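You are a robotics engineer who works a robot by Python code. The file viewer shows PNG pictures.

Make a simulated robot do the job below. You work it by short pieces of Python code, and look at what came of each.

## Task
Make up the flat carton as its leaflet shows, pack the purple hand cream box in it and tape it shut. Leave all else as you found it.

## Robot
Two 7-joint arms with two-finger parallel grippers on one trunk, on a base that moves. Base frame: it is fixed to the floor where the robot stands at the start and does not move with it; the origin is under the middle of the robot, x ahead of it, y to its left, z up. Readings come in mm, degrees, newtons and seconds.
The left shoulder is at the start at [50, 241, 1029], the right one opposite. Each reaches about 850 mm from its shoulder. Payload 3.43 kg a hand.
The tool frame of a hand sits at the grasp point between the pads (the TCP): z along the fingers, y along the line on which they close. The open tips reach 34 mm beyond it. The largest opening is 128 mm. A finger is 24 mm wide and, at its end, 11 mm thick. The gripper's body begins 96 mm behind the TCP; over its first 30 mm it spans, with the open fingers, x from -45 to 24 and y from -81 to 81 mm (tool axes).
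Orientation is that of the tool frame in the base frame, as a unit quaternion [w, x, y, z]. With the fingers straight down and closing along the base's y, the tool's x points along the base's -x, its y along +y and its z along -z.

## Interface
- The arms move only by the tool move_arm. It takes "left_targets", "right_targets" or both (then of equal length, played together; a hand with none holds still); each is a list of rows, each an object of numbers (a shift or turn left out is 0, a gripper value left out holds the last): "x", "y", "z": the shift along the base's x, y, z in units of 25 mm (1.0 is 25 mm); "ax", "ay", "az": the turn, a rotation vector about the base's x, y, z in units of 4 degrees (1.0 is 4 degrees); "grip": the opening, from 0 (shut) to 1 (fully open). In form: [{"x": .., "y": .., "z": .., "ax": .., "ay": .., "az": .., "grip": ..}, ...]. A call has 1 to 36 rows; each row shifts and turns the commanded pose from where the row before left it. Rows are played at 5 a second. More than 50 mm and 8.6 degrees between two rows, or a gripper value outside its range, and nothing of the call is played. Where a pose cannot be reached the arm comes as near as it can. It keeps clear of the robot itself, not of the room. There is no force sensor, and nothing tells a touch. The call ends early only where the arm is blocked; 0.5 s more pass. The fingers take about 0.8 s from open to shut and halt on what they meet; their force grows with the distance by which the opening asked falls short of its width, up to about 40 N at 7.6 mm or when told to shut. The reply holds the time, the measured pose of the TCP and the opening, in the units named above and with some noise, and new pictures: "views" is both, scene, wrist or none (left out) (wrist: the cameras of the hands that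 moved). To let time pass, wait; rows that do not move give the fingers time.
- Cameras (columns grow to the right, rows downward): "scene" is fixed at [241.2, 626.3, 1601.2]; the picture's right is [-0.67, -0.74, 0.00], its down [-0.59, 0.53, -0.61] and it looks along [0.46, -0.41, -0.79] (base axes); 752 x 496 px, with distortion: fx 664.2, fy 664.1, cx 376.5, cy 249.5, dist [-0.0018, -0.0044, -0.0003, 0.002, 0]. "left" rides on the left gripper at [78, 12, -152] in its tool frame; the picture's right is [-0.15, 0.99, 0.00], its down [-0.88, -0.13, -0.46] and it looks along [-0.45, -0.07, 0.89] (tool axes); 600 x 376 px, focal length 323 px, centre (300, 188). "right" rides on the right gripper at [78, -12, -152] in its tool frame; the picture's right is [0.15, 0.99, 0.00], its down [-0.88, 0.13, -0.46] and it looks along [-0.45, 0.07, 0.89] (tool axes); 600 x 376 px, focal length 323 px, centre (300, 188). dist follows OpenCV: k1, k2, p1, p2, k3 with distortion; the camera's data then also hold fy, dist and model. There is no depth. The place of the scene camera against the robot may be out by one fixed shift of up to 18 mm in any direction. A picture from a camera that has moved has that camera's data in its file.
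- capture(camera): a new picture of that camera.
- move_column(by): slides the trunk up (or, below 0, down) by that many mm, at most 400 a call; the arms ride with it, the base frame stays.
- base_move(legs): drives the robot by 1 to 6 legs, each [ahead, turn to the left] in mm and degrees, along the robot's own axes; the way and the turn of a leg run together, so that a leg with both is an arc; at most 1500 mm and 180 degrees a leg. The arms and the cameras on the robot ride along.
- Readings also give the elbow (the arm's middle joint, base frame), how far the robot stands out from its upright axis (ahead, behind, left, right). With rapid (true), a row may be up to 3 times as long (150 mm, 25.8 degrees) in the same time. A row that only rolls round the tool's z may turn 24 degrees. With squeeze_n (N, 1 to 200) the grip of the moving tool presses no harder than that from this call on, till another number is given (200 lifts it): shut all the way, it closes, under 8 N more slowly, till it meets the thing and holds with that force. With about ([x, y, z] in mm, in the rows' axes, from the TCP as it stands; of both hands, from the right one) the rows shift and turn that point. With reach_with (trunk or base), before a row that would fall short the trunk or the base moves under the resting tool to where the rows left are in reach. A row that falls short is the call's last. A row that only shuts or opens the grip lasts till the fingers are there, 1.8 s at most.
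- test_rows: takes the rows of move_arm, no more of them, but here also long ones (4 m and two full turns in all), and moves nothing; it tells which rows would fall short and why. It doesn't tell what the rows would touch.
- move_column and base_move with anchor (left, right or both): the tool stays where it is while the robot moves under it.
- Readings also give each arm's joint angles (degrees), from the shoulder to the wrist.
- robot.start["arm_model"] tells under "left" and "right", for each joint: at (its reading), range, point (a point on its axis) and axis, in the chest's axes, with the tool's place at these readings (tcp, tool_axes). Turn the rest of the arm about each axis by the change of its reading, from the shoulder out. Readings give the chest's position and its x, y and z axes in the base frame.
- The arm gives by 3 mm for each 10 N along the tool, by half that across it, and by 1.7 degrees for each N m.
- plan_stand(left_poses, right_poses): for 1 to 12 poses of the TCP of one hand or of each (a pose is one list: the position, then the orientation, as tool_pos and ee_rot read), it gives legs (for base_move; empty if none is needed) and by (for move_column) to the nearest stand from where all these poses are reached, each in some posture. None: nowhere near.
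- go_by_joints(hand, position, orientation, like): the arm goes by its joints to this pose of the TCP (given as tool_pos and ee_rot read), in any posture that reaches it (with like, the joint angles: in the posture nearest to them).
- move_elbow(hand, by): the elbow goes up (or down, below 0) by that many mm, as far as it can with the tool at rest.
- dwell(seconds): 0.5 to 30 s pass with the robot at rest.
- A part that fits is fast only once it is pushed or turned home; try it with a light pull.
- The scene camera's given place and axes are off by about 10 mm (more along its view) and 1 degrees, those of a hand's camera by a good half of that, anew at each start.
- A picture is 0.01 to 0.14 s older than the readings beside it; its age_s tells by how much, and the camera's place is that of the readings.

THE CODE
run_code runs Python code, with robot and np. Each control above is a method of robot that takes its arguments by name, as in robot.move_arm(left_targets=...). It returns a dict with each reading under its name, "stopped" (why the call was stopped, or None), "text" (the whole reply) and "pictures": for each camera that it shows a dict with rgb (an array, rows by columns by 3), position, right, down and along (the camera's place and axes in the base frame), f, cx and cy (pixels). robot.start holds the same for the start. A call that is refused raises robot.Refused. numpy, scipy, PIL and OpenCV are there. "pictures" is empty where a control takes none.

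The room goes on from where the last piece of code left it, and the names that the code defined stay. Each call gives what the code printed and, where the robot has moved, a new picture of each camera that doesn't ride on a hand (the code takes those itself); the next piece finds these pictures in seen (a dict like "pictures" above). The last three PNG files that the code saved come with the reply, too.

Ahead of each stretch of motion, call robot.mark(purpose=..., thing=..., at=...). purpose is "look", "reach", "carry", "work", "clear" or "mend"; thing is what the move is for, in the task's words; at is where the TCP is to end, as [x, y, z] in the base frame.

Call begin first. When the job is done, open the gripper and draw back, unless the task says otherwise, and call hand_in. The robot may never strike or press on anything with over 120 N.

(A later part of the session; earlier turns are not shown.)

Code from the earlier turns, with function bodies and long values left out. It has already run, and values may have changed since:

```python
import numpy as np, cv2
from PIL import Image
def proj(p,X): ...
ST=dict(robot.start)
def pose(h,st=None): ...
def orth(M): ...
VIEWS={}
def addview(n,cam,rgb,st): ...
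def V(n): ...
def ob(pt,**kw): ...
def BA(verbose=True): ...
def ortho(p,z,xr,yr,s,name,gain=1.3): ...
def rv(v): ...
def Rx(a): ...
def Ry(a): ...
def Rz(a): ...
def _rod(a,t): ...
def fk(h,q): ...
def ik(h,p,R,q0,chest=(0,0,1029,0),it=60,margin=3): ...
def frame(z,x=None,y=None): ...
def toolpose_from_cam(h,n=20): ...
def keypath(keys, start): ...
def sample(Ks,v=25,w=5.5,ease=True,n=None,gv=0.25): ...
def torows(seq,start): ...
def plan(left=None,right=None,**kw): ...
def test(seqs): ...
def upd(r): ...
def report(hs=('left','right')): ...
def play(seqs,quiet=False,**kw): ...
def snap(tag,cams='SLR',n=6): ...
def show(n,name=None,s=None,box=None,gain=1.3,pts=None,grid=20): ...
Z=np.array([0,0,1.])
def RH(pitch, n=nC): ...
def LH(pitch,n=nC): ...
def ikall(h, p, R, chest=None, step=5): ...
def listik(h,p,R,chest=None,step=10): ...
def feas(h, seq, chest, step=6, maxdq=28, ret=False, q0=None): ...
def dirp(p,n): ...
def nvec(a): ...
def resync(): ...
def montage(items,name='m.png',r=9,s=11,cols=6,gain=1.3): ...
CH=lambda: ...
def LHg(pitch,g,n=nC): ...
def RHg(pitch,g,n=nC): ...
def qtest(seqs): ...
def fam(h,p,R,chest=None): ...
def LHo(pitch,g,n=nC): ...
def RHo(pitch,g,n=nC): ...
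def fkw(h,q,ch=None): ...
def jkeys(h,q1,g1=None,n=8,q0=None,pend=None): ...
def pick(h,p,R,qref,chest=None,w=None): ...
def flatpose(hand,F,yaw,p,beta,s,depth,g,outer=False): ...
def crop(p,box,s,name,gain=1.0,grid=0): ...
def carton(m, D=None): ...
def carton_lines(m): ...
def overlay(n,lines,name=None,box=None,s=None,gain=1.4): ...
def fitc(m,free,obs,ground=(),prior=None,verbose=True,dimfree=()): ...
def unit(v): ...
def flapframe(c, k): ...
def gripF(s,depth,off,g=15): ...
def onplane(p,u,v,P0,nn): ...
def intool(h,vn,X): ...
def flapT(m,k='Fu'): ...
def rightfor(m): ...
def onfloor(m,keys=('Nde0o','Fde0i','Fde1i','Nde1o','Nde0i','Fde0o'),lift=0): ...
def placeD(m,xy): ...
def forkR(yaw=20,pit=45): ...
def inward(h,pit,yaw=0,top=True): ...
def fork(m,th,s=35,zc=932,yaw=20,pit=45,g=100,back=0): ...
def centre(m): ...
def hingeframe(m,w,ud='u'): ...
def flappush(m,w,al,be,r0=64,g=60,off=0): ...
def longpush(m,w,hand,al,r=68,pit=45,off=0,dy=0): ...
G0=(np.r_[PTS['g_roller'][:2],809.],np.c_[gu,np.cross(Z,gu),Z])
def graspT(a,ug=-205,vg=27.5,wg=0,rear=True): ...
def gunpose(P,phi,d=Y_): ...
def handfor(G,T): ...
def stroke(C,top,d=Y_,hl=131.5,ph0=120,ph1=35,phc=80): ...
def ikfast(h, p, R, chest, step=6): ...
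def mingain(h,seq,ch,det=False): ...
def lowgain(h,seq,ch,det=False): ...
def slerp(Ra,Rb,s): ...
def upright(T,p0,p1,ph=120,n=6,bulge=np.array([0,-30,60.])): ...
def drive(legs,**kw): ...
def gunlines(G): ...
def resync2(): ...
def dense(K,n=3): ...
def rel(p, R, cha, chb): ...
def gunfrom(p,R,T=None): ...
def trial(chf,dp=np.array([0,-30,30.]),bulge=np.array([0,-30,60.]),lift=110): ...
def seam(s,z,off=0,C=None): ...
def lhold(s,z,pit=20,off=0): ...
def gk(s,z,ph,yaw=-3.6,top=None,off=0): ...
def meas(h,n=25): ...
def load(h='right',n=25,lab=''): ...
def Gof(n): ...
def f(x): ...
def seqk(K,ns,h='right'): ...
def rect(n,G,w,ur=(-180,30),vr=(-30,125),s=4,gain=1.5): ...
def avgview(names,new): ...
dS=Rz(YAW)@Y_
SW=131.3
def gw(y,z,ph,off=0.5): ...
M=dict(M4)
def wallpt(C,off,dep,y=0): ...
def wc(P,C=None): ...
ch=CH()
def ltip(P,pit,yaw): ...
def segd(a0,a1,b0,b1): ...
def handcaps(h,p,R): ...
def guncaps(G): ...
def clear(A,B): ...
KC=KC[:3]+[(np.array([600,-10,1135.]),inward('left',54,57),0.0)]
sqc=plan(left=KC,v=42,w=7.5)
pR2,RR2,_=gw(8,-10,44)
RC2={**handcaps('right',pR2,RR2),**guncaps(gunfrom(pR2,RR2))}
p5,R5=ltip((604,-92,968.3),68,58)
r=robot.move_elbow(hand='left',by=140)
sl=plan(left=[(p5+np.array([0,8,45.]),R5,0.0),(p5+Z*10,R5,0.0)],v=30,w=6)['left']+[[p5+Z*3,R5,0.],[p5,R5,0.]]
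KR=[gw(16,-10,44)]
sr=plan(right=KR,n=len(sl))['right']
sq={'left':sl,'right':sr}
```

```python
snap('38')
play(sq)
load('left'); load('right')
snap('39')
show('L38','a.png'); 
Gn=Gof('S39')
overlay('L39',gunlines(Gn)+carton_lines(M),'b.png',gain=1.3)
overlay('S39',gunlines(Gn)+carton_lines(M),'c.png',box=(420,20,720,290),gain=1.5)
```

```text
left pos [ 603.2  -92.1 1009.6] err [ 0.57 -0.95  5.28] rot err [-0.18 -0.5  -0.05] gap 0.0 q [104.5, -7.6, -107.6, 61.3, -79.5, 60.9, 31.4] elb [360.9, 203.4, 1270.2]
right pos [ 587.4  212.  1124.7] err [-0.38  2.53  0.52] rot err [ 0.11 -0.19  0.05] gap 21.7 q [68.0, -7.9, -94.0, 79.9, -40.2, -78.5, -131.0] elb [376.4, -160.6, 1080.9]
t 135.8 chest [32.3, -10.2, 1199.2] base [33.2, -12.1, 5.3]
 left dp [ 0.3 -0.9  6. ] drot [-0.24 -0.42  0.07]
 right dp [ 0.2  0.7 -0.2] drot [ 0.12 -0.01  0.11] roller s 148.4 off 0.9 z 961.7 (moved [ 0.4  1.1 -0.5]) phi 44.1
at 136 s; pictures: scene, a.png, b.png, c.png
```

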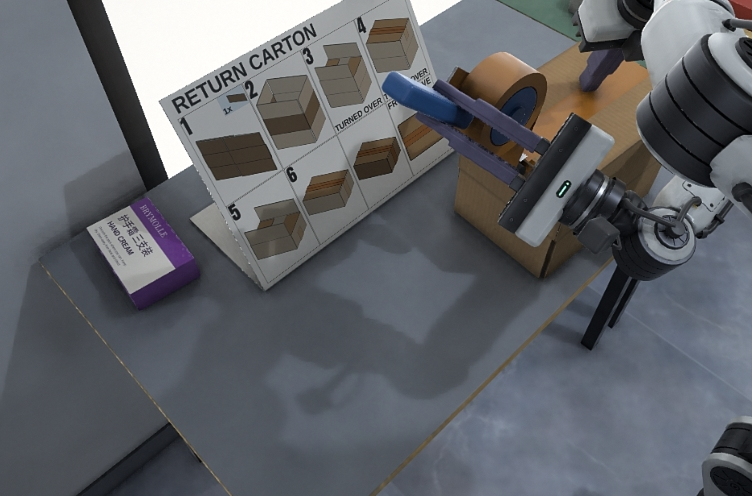

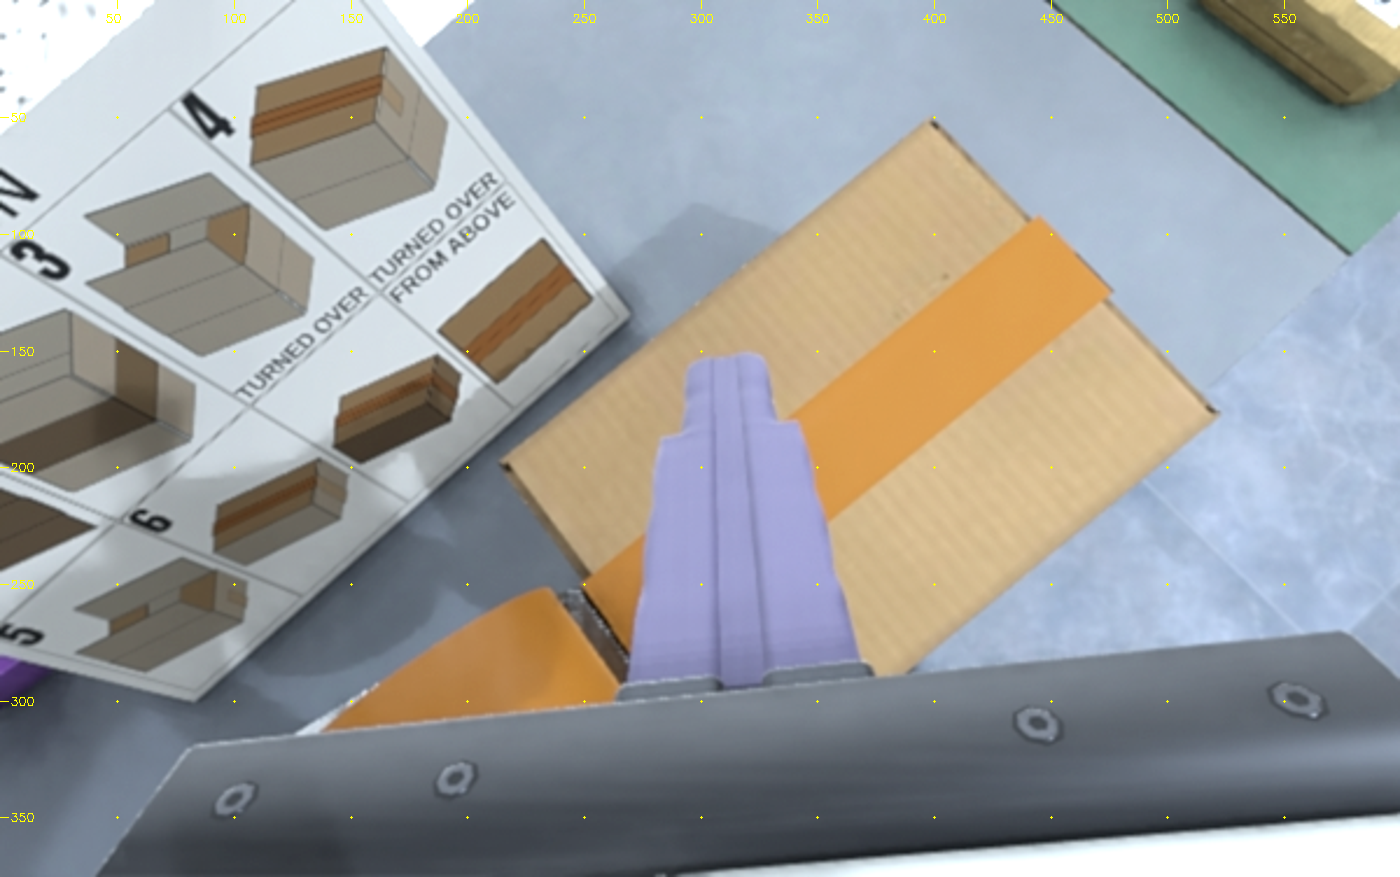

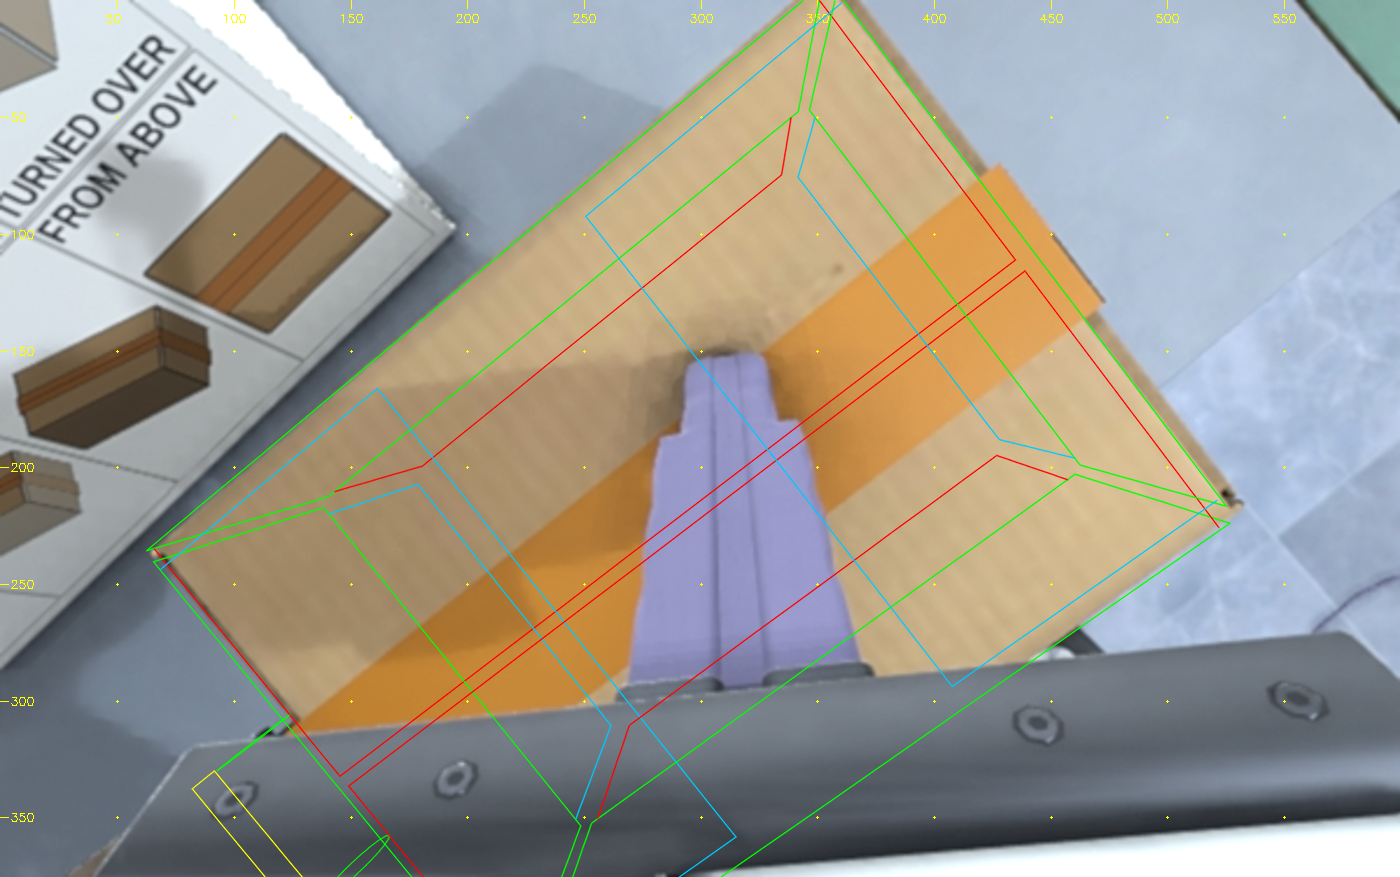

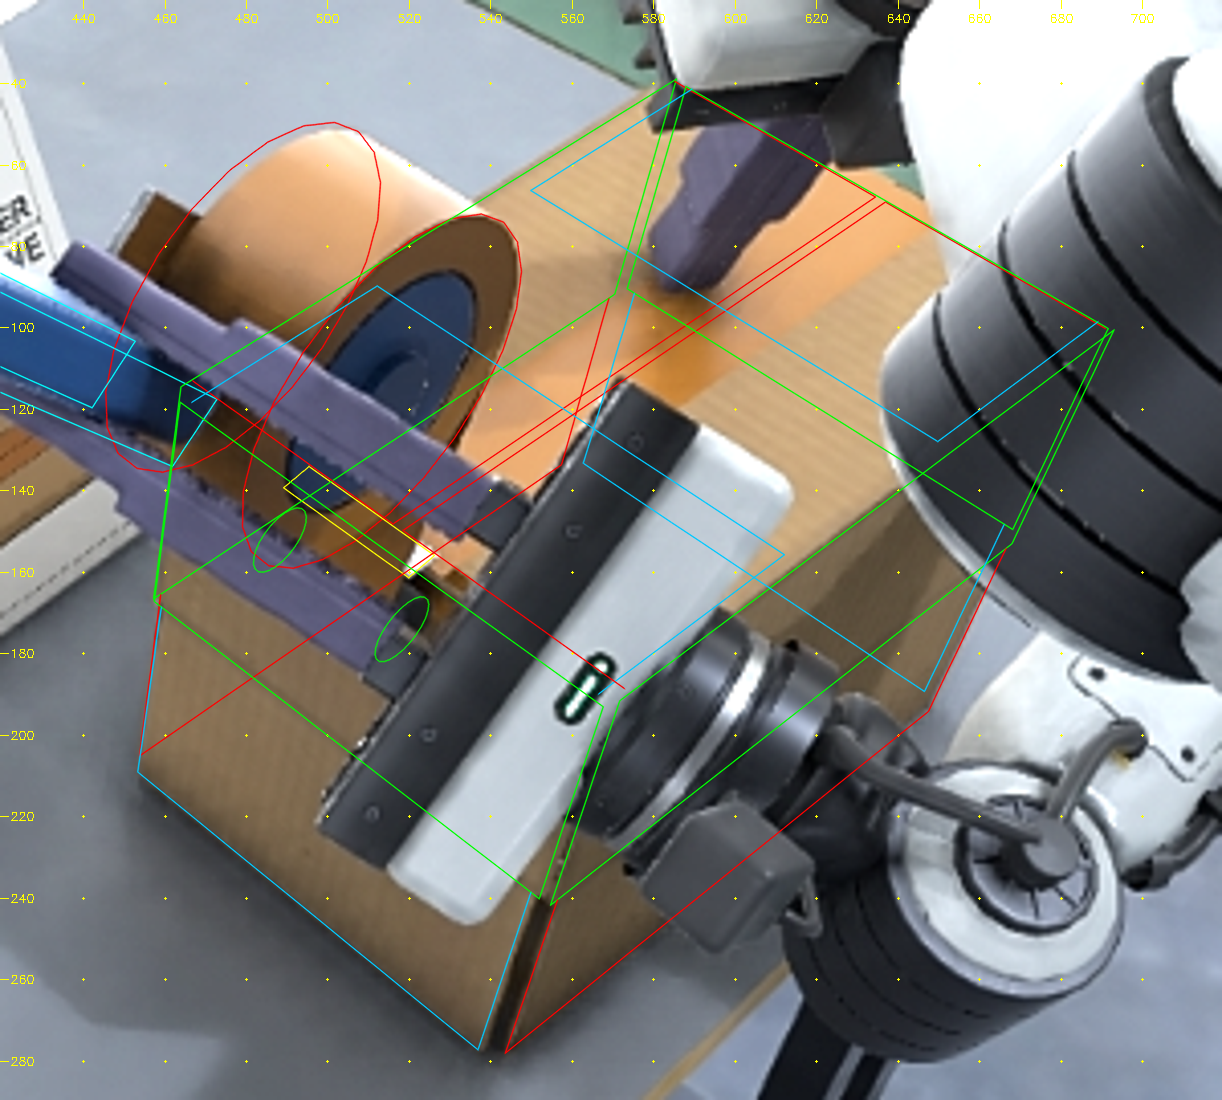

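```python
KR=[gw(10,-10,44),gw(5,-11,44)]
robot.mark(purpose='work',thing='tape gun down the end wall',at=[float(v) for v in gw(5,-37,44)[0]])
play({'right':seqk(KR,[1,1])},quiet=True)
load('right',n=40); load('left')
```

```text
right dp [-2.2  2.6 -0.5] drot [ 1.25 -0.11  0.47] roller s 142.6 off -0.5 z 958.1 (moved [-0.9  6.3 -3.1]) phi 45.3
 left dp [ 0.4 -0.   5.2] drot [-0.3  -0.37  0.05]
at 137 s; pictures: scene
```

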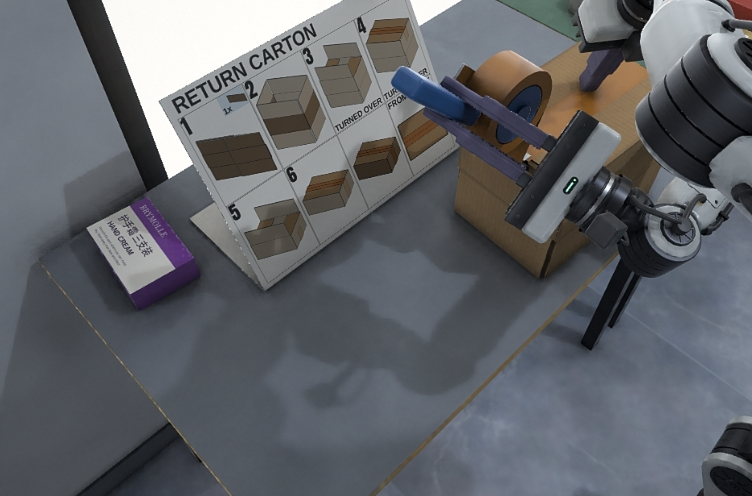

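```python
KR=[gw(4,-34,43)]
play({'right':seqk(KR,[3])},quiet=True)
load('right',n=40)
snap('40',n=12)
show('S40','a.png',box=(485,130,565,215),gain=2.6)
```

```text
right dp [-3.5  1.4  2.3] drot [ 1.56 -0.42  0.37] roller s 141.1 off -1.2 z 937.3 (moved [-1.5  5.9 -0.9]) phi 44.6
at 138 s; pictures: scene, a.png
```

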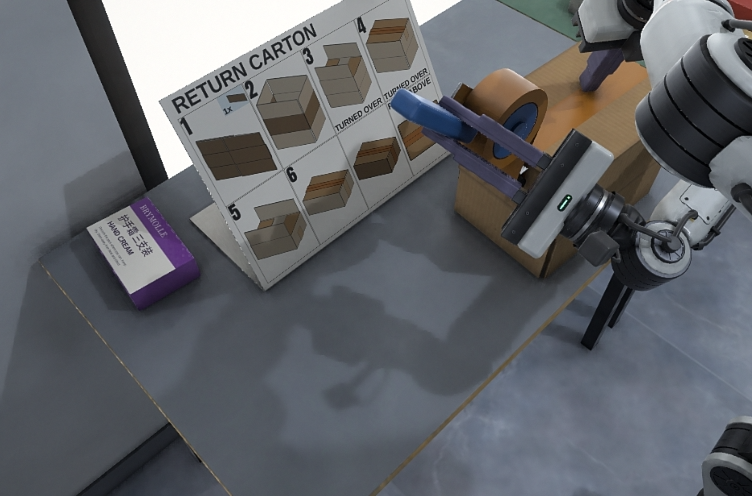

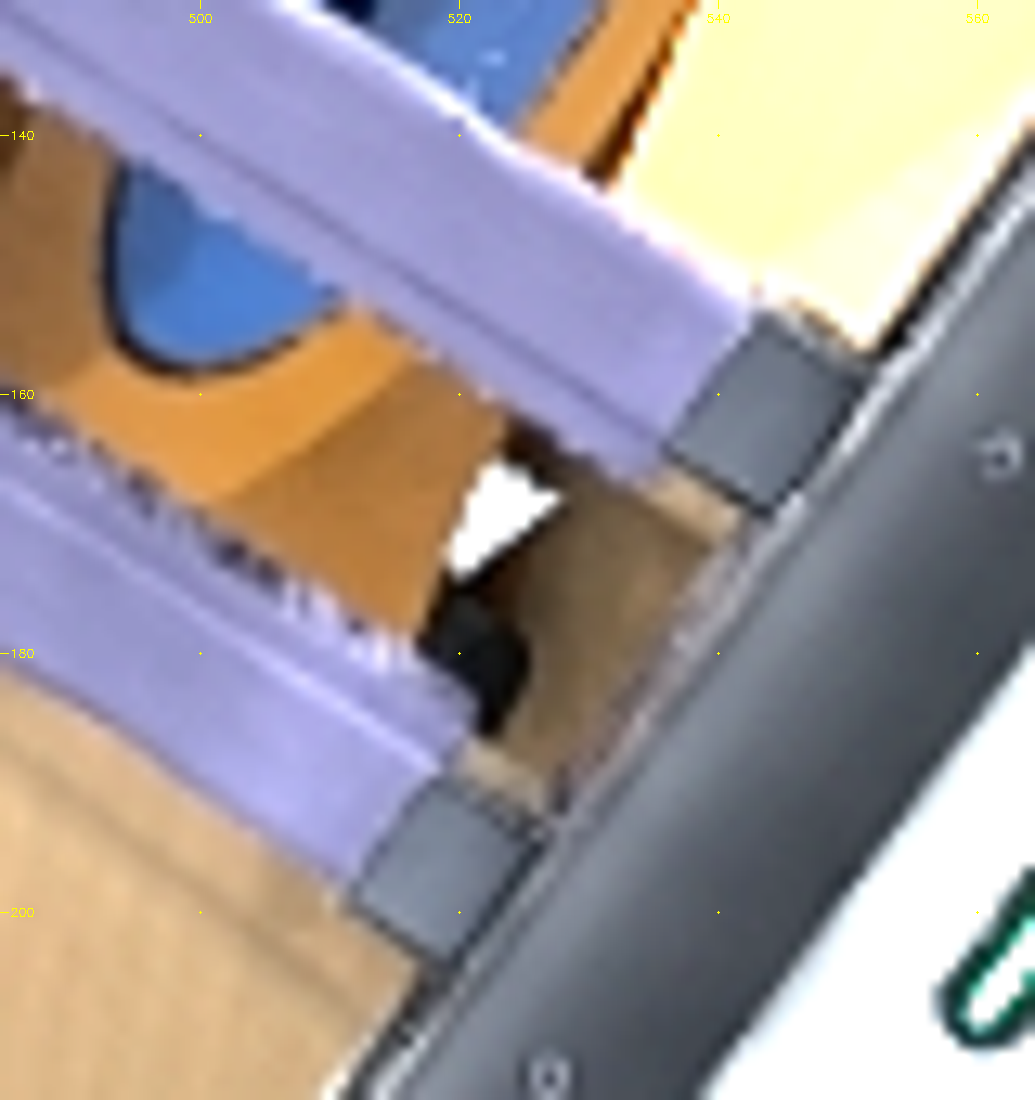

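```python
BL=np.array([-12.7,24.9])
def gb(yb,zb,ph,off=0.5):
    # gun pose with the blade edge at (yb,zb) from the wall / top
    a=np.radians(ph); dy=-BL[0]*np.cos(a)-BL[1]*np.sin(a); dz=-BL[0]*np.sin(a)+BL[1]*np.cos(a)
    return gw(yb-dy,zb-dz,ph,off)
pL,RL=pose('left'); LC={**handcaps('left',pL,RL),'fa':(np.array(ST['left_elbow']),pL-236*RL[:,2],55),'ua':(np.array(ST['left_elbow']),np.array([61,235,1200.]),60)}
for yb,zb,ph in ((4,-36,47),(2,-39,55),(1,-41,62),(0,-42,70),(0,-41,80),(0,-37,90)):
    p,R,_=gb(yb,zb,ph); G=gunfrom(p,R); rc=wc(G[0]+G[1]@[-105.2,58,0])
    cl=(np.hypot(rc[0],rc[2]+3) if rc[0]>0 else rc[2])-54.5
    d=clear(LC,{**handcaps('right',p,R),**guncaps(G)})
    print(ph,'roller',wc(G[0]),'roll',rc,'roll clear',round(cl,1),'left clear',round(d[0]),d[1:],'cam',(p+R@[90,-12,-152]).round())
    hc=handcaps('right',p,R); b=hc['body']; print('      body ends',b[0].round(),b[1].round(),'low corner',(p+R@[-45,-81,-96]).round(),(p+R@[-45,81,-96]).round())
```

```text
47 roller [ 13.5   0.5 -62.3] roll [42.9  0.5 54.2] roll clear 17.0 left clear 65 ('body', 'roll') cam [ 412.  221. 1081.]
      body ends [479. 193. 998.] [ 478.  121. 1067.] low corner [521. 202. 963.] [ 518.   84. 1074.]
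55 roller [ 15.1   0.5 -63.7] roll [27.9  0.5 55.8] roll clear 10.6 left clear 52 ('body', 'roll') cam [ 411.  198. 1095.]
      body ends [ 479.  182. 1010.] [ 477.  100. 1068.] low corner [520. 195. 976.] [ 518.   63. 1071.]
62 roller [ 17.    0.5 -63.9] roll [15.2  0.5 56.2] roll clear 6.6 left clear 42 ('body', 'roll') cam [ 411.  176. 1107.]
      body ends [ 479.  170. 1020.] [ 477.   83. 1067.] low corner [520. 188. 988.] [ 517.   46. 1066.]
70 roller [ 19.1   0.5 -62.5] roll [ 0.5  0.5 56.2] roll clear 4.7 left clear 31 ('body', 'roll') cam [ 410.  150. 1117.]
      body ends [ 478.  156. 1031.] [ 476.   63. 1066.] low corner [ 520.  178. 1002.] [ 517.   26. 1059.]
80 roller [ 22.3   0.5 -57.8] roll [-16.5   0.5  55.8] roll clear 1.3 left clear 20 ('body', 'roll') cam [ 409.  116. 1128.]
      body ends [ 478.  138. 1044.] [ 476.   39. 1062.] low corner [ 520.  164. 1020.] [ 516.    5. 1050.]
90 roller [ 24.9   0.5 -49.7] roll [-33.1   0.5  55.5] roll clear 1.0 left clear 11 ('body', 'roll') cam [ 408.   81. 1135.]
      body ends [ 477.  117. 1057.] [ 475.   17. 1058.] low corner [ 519.  147. 1038.] [ 516.  -15. 1039.]
at 138 s; pictures: none, as the robot has not moved
```

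```python
KR=[gw(4,-37.5,43),gw(14,-41,44),gb(4.5,-36,47)]
play({'right':seqk(KR,[1,1,3])},quiet=True)
load('right',n=40)
snap('41',n=16)
show('S41','a.png',box=(485,130,565,215),gain=2.6)
show('L41','b.png',box=(60,260,200,376),gain=1.5)
```

```text
right dp [ 0.   0.3 -0. ] drot [ 0.02 -0.15  0.1 ] roller s 145.7 off 1.1 z 909.9 (moved [ 0.6  0.4 -0. ]) phi 47.0
at 139 s; pictures: scene, a.png, b.png
```

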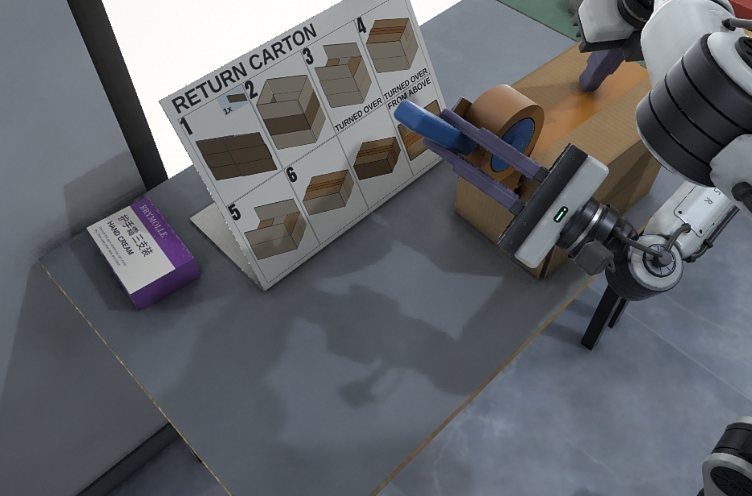

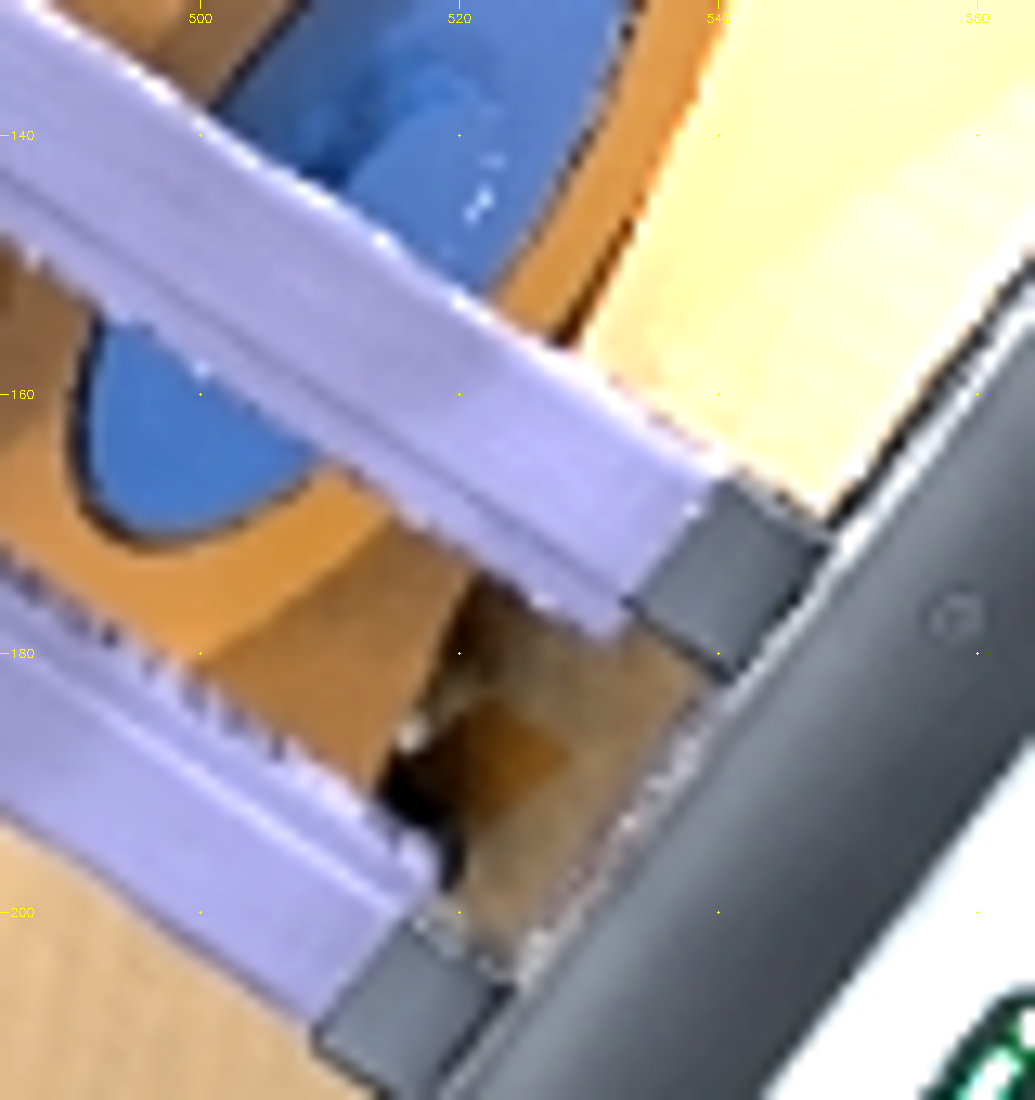

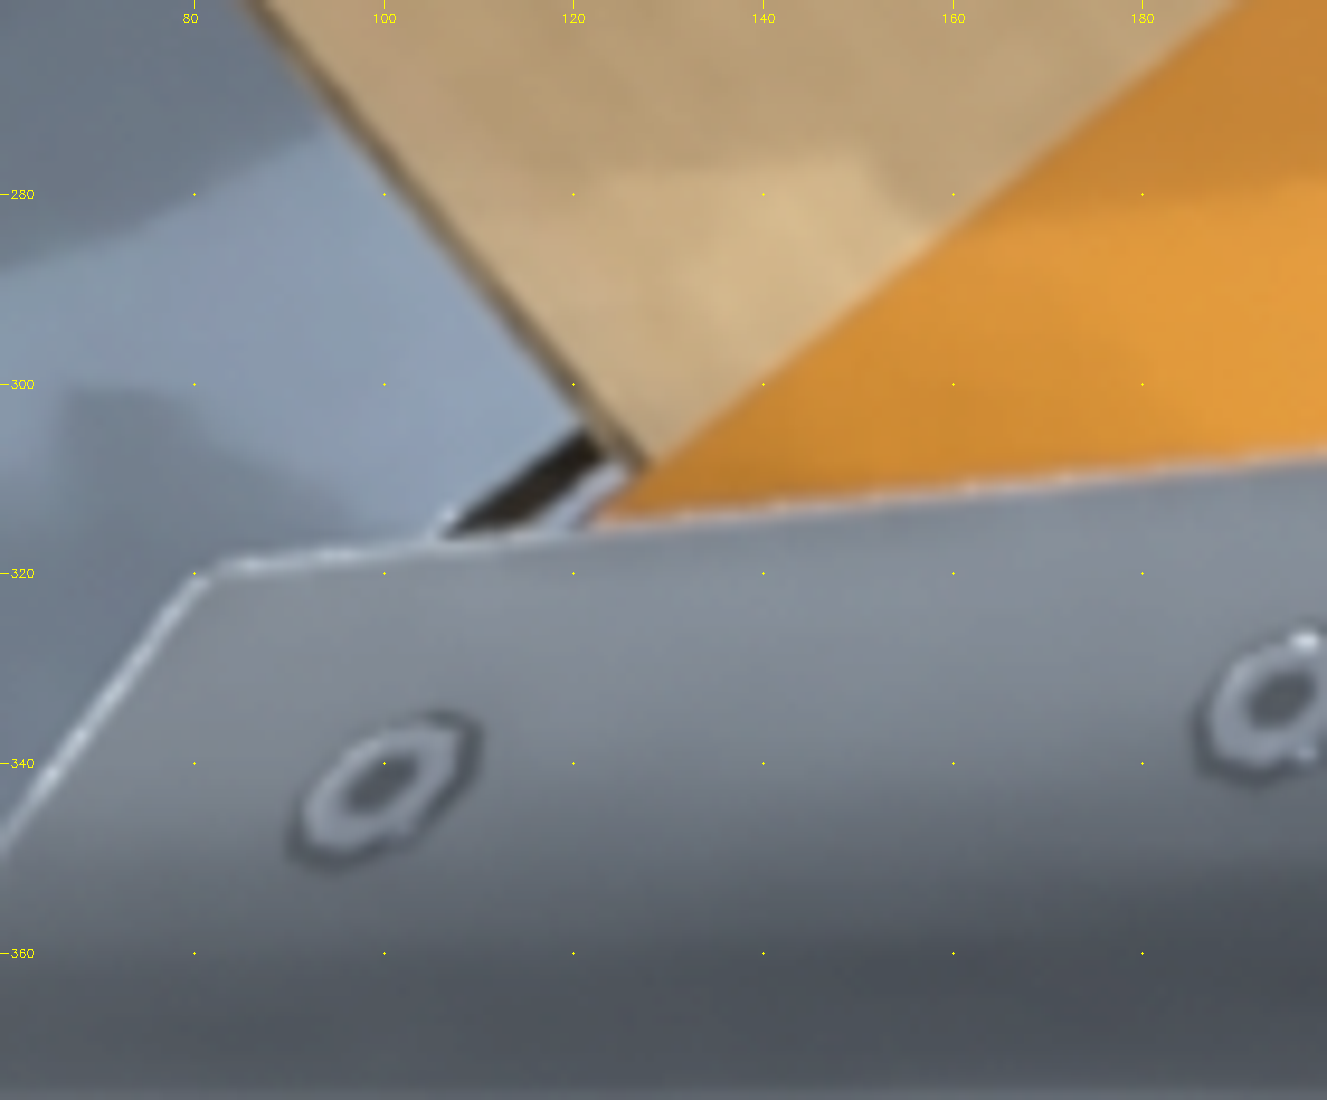

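```python
for s_ in ((524,177),(522,181.5),(528.5,188),(523,183.5),(521,194)):
    print(s_,wc(onplane(V('S41'),*s_,seam(SW,0),dS)))
ims=[robot.capture(camera='scene')['pictures']['scene']['rgb'].astype(float) for i in range(40)]
a=np.mean(ims,0)[165:205,505:545]
rg=a[...,0]/(a[...,2]+3); a2=cv2.resize(np.clip(a*3.5,0,255).astype(np.uint8),None,fx=20,fy=20,interpolation=cv2.INTER_CUBIC)
r2=cv2.resize(np.clip((rg-1)*90,0,255).astype(np.uint8),None,fx=20,fy=20,interpolation=cv2.INTER_CUBIC)
Image.fromarray(np.hstack([a2,np.dstack([r2]*3)])).save('a.png')
```

```text
(524, 177) [  0.  -24.  -28.8]
(522, 181.5) [  0.  -22.7 -38.4]
(528.5, 188) [  0.  -34.6 -41.2]
(523, 183.5) [  0.  -24.9 -40.5]
(521, 194) [  0.  -25.8 -60.2]
at 139 s; pictures: a.png
```

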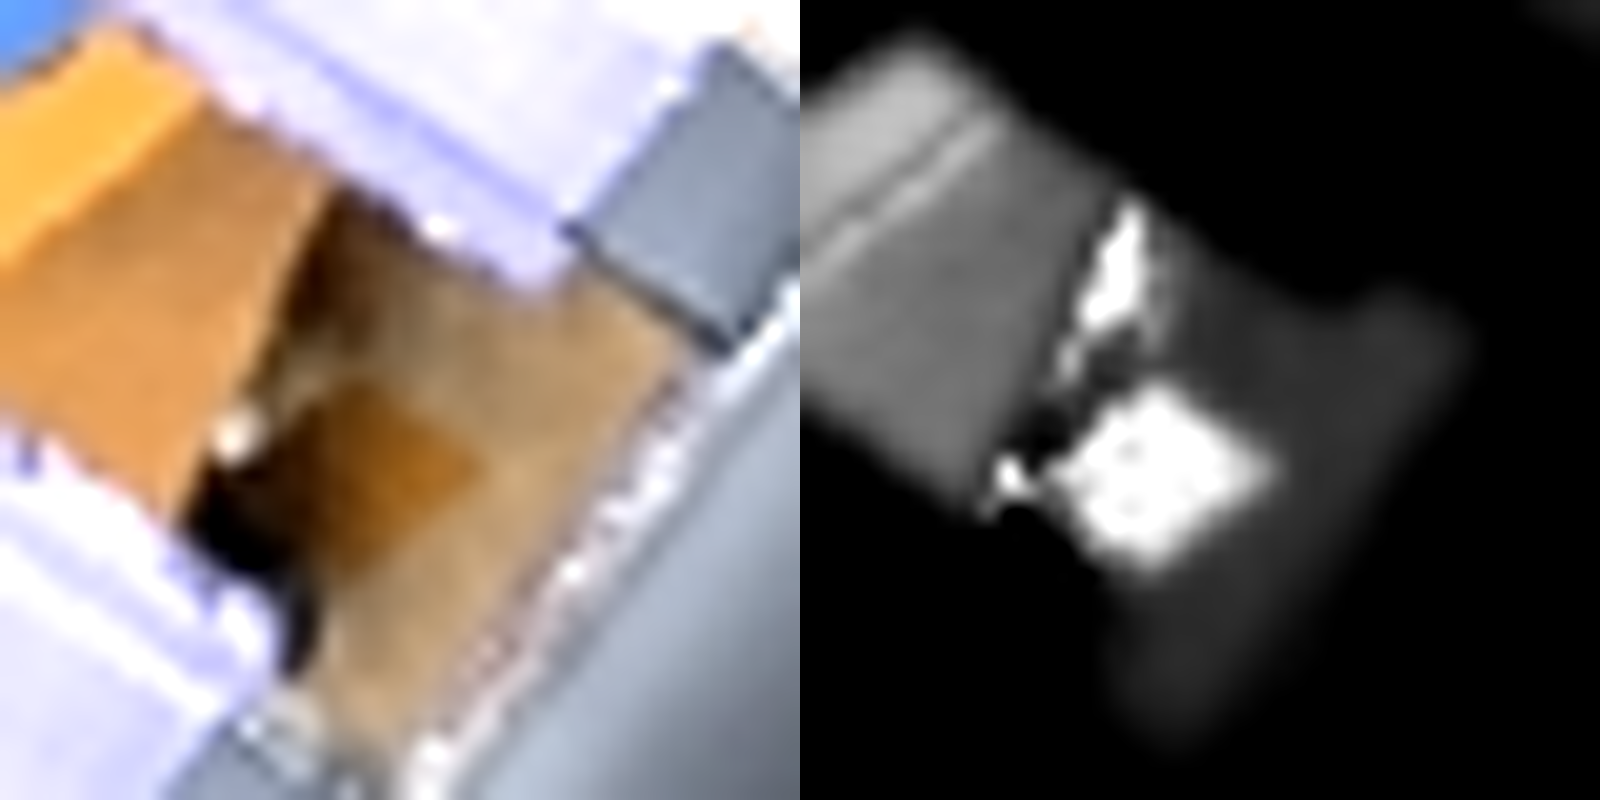

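```python
KR=[gb(2.5,-40,55),gb(0.5,-45,64)]
robot.mark(purpose='work',thing='tape gun blade, cut the tape',at=[float(v) for v in KR[-1][0]])
play({'right':seqk(KR,[2,2])},quiet=True)
load('right',n=40)
snap('42',n=24)
def ratio(n,box,name,gain=3.2,s=14):
    a=VIEWS[n]['rgb'][box[1]:box[3],box[0]:box[2]].astype(float); rg=(a[...,0]+1)/(a[...,2]+4)
    a2=cv2.resize(np.clip(255*(a*gain/255)**0.8,0,255).astype(np.uint8),None,fx=s,fy=s,interpolation=cv2.INTER_CUBIC)
    r2=np.dstack([cv2.resize(np.clip((rg-1)*80,0,255).astype(np.uint8),None,fx=s,fy=s,interpolation=cv2.INTER_CUBIC)]*3).copy()
    for im in (a2,r2):
        for x in range(-(-box[0]//10)*10,box[2],10): cv2.putText(im,str(x),(int((x-box[0]+.5)*s)-12,12),0,.4,(255,255,0),1)
        for y in range(-(-box[1]//10)*10,box[3],10): cv2.putText(im,str(y),(0,int((y-box[1]+.5)*s)+4),0,.4,(255,255,0),1)
    Image.fromarray(np.hstack([a2,r2])).save(name)
ratio('S42',(495,150,550,215),'a.png',gain=2.4)
```

```text
right dp [-3.3  5.1  7.8] drot [ 0.8  -0.47  0.61] roller s 156.5 off -0.8 z 912.0 (moved [-1.1  7.9  7.2]) phi 64.8
at 140 s; pictures: scene, a.png
```

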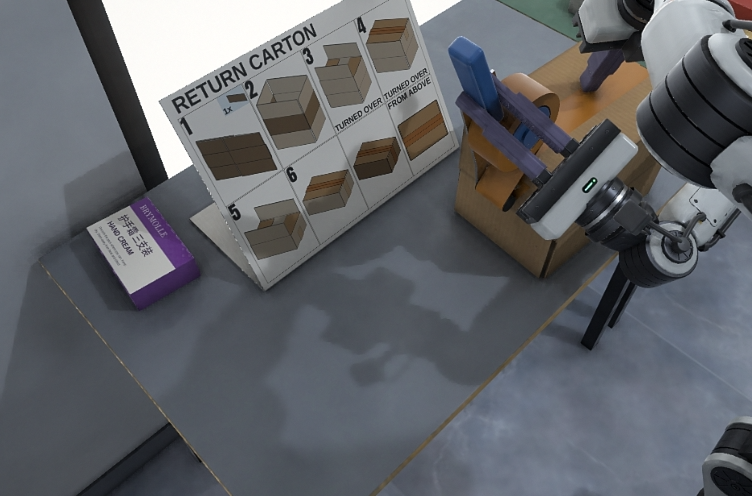

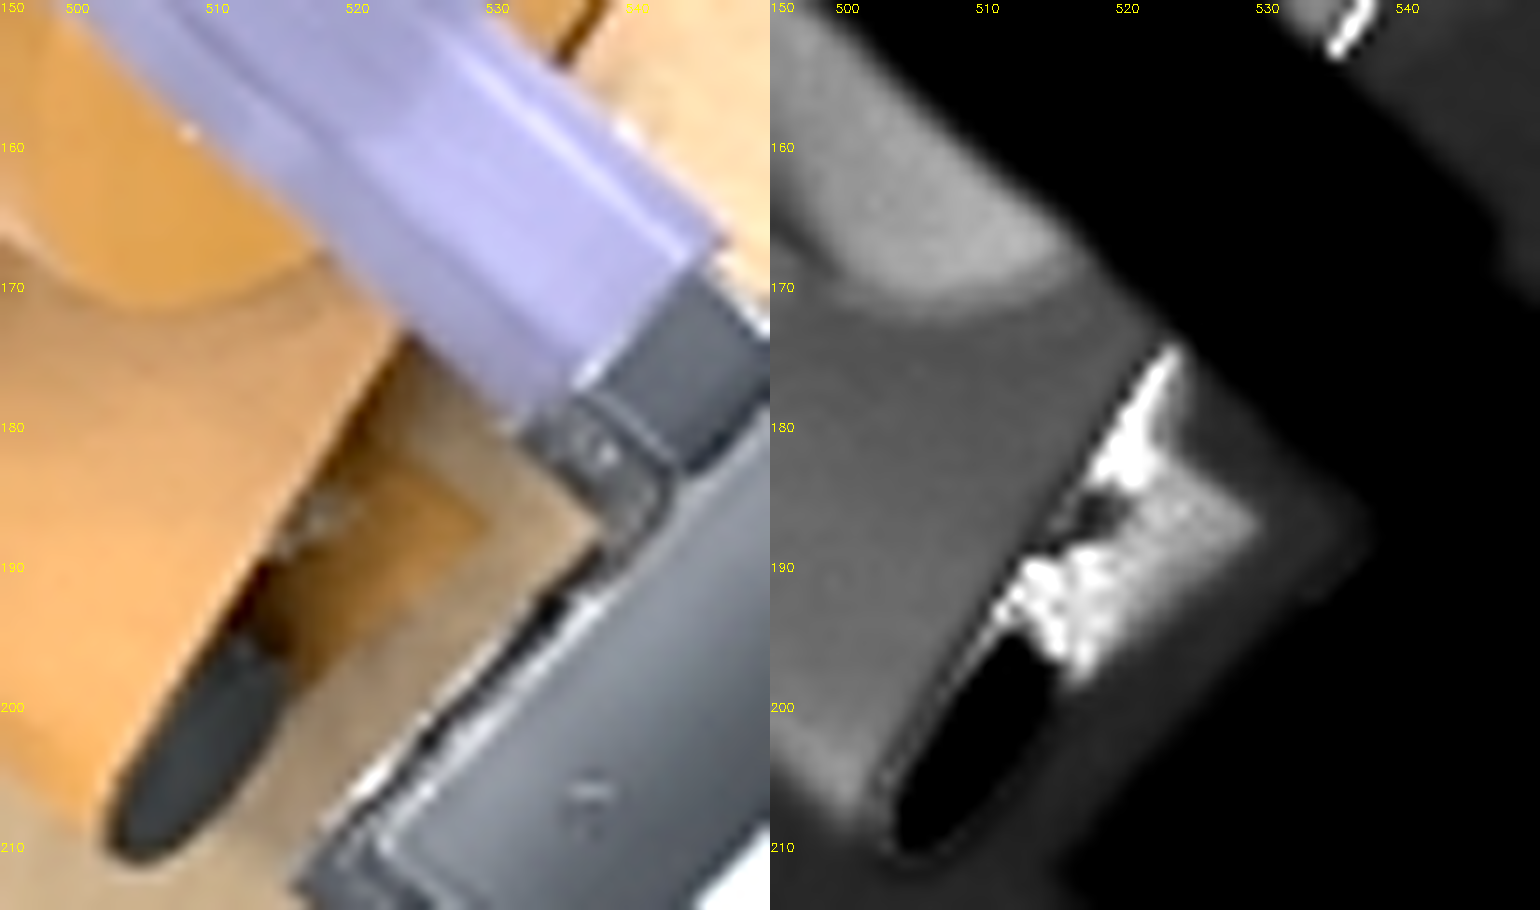

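```python
def rect2(n,G,w,ur=(-200,30),vr=(-30,125),s=3,gain=1.5):
    p=V(n); us=np.arange(ur[0],ur[1],1/s); vs=np.arange(vr[1],vr[0],-1/s); U,Vv=np.meshgrid(us,vs)
    P=G[0]+np.stack([U.ravel(),Vv.ravel(),np.full(U.size,w)],1)@G[1].T
    uv=proj(p,P).astype(np.float32); a=cv2.remap(p['rgb'],uv[:,0].reshape(U.shape),uv[:,1].reshape(U.shape),cv2.INTER_CUBIC)
    a=np.clip(a.astype(float)*gain,0,255).astype(np.uint8); f=lambda u,v:(int((u-ur[0])*s),int((vr[1]-v)*s))
    cv2.circle(a,f(0,0),12*s,(0,255,0),1); cv2.circle(a,f(-105.2,58),int(54.5*s),(255,0,0),1); cv2.line(a,f(-12.7,24.9),f(-19.2,15.6),(255,255,0),1)
    cv2.circle(a,f(-41,47),3,(255,0,255),-1)
    cv2.putText(a,f'{n} w={w}',(5,15),0,.5,(0,255,0),1); return a
A=[rect2(n,G,-26) for n,G in (('X1',G0),('X2',G0),('R15',G0),('S34',Gof('S34')),('S36',Gof('S36')),('L37',Gof('S37')))]
Image.fromarray(np.vstack([np.hstack(A[i:i+2]) for i in (0,2,4)])).save('a.png')
Gn=Gof('S42'); overlay('S42',gunlines(Gn),'b.png',box=(440,30,580,230),gain=1.6)
for n,pts in (('S32',((606,54),(620,34))),('S31',((641.5,43),(656.5,29))),('S34',((513,111),(524.5,95.5)))):
    G=Gof(n); print(n,[(G[1].T@(onplane(V(n),*q,G[0]-G[1][:,2]*26,G[1][:,2])-G[0])).round(1) for q in pts])
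```

```text
S32 [array([-20.7,  34.8, -26. ]), array([-45.8,  52.7, -26. ])]
S31 [array([-26.2,  38.3, -26. ]), array([-50.2,  58.8, -26. ])]
S34 [array([-24.3,  27.5, -26. ]), array([-39.8,  44.9, -26. ])]
at 140 s; pictures: a.png, b.png
```

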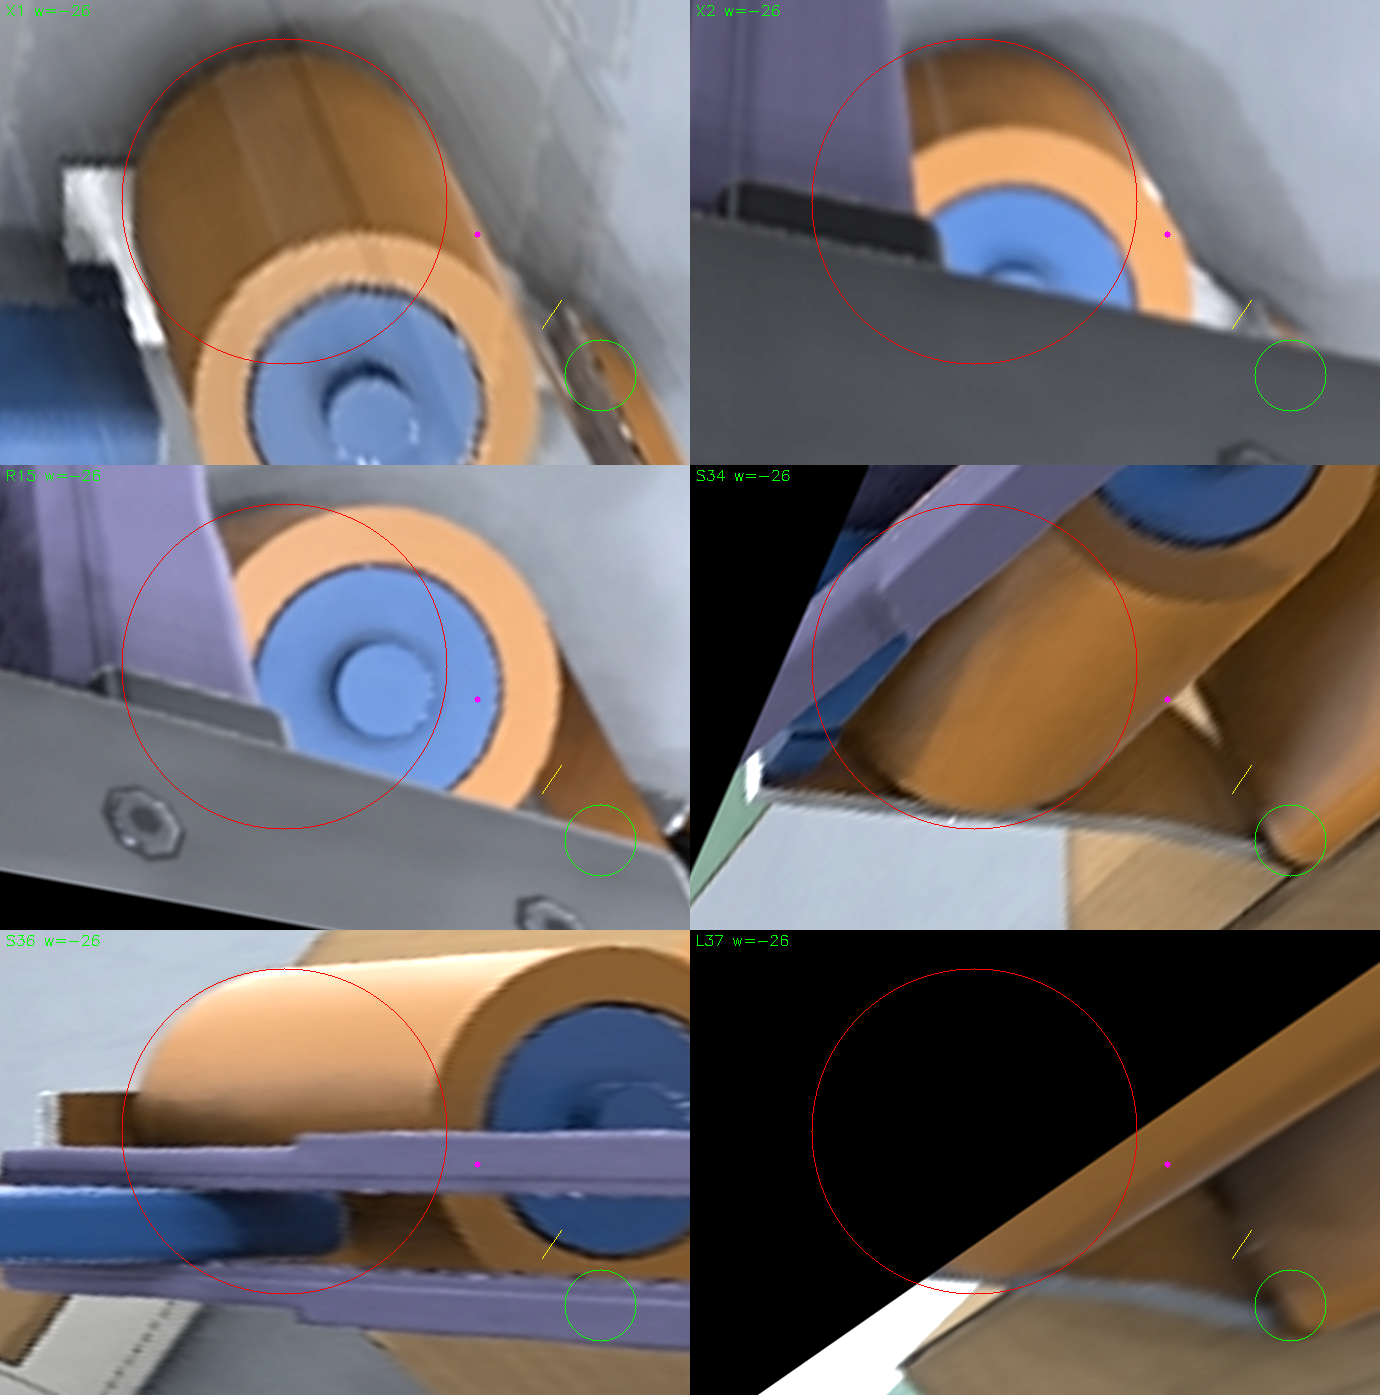

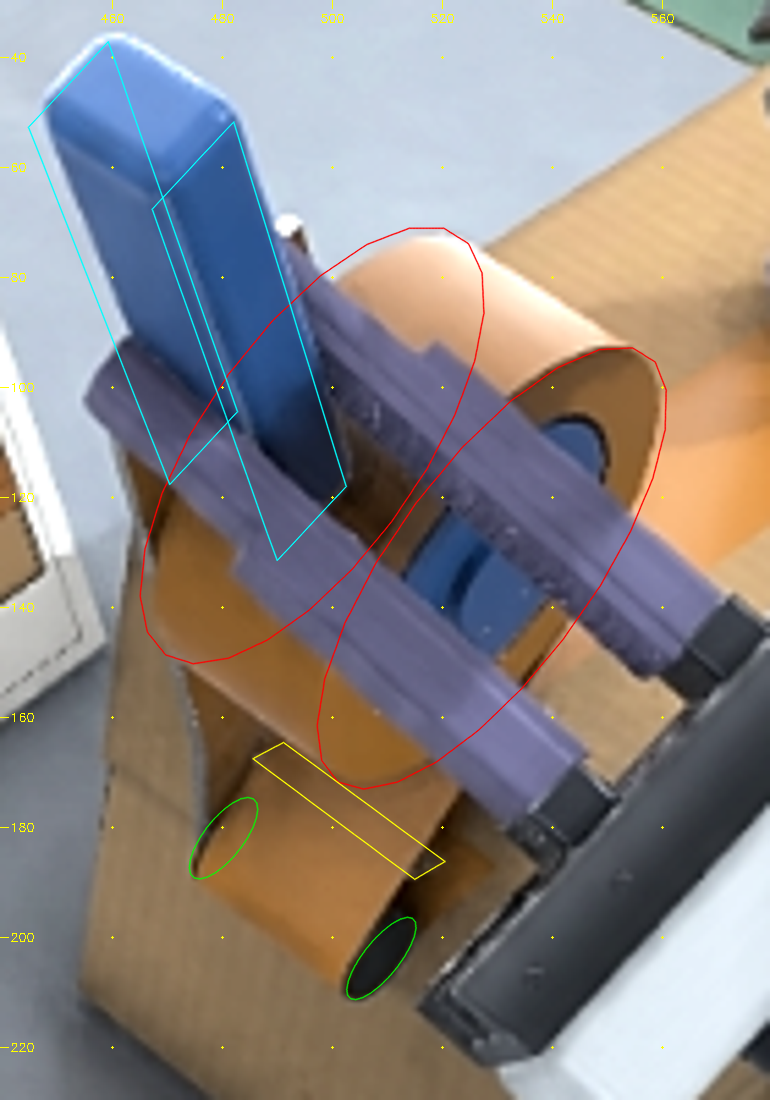

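```python
KR=[gw(18,-62,56),gw(14,-65,51.5)]
play({'right':seqk(KR,[2,2])},quiet=True)
load('right',n=40); load('left')
snap('43',n=24)
ratio('S43',(495,150,550,215),'a.png',gain=2.4)
Gn=Gof('S43'); overlay('S43',gunlines(Gn)+carton_lines(M),'b.png',box=(440,30,640,290),gain=1.6)
```

```text
right dp [-1.   0.4  0.1] drot [-0.08 -0.18  0.07] roller s 145.5 off 0.2 z 907.5 (moved [-0.3  0.2  0.3]) phi 51.4
 left dp [ 0.2 -2.3  6. ] drot [-0.23 -0.25 -0.06]
at 142 s; pictures: scene, a.png, b.png
```

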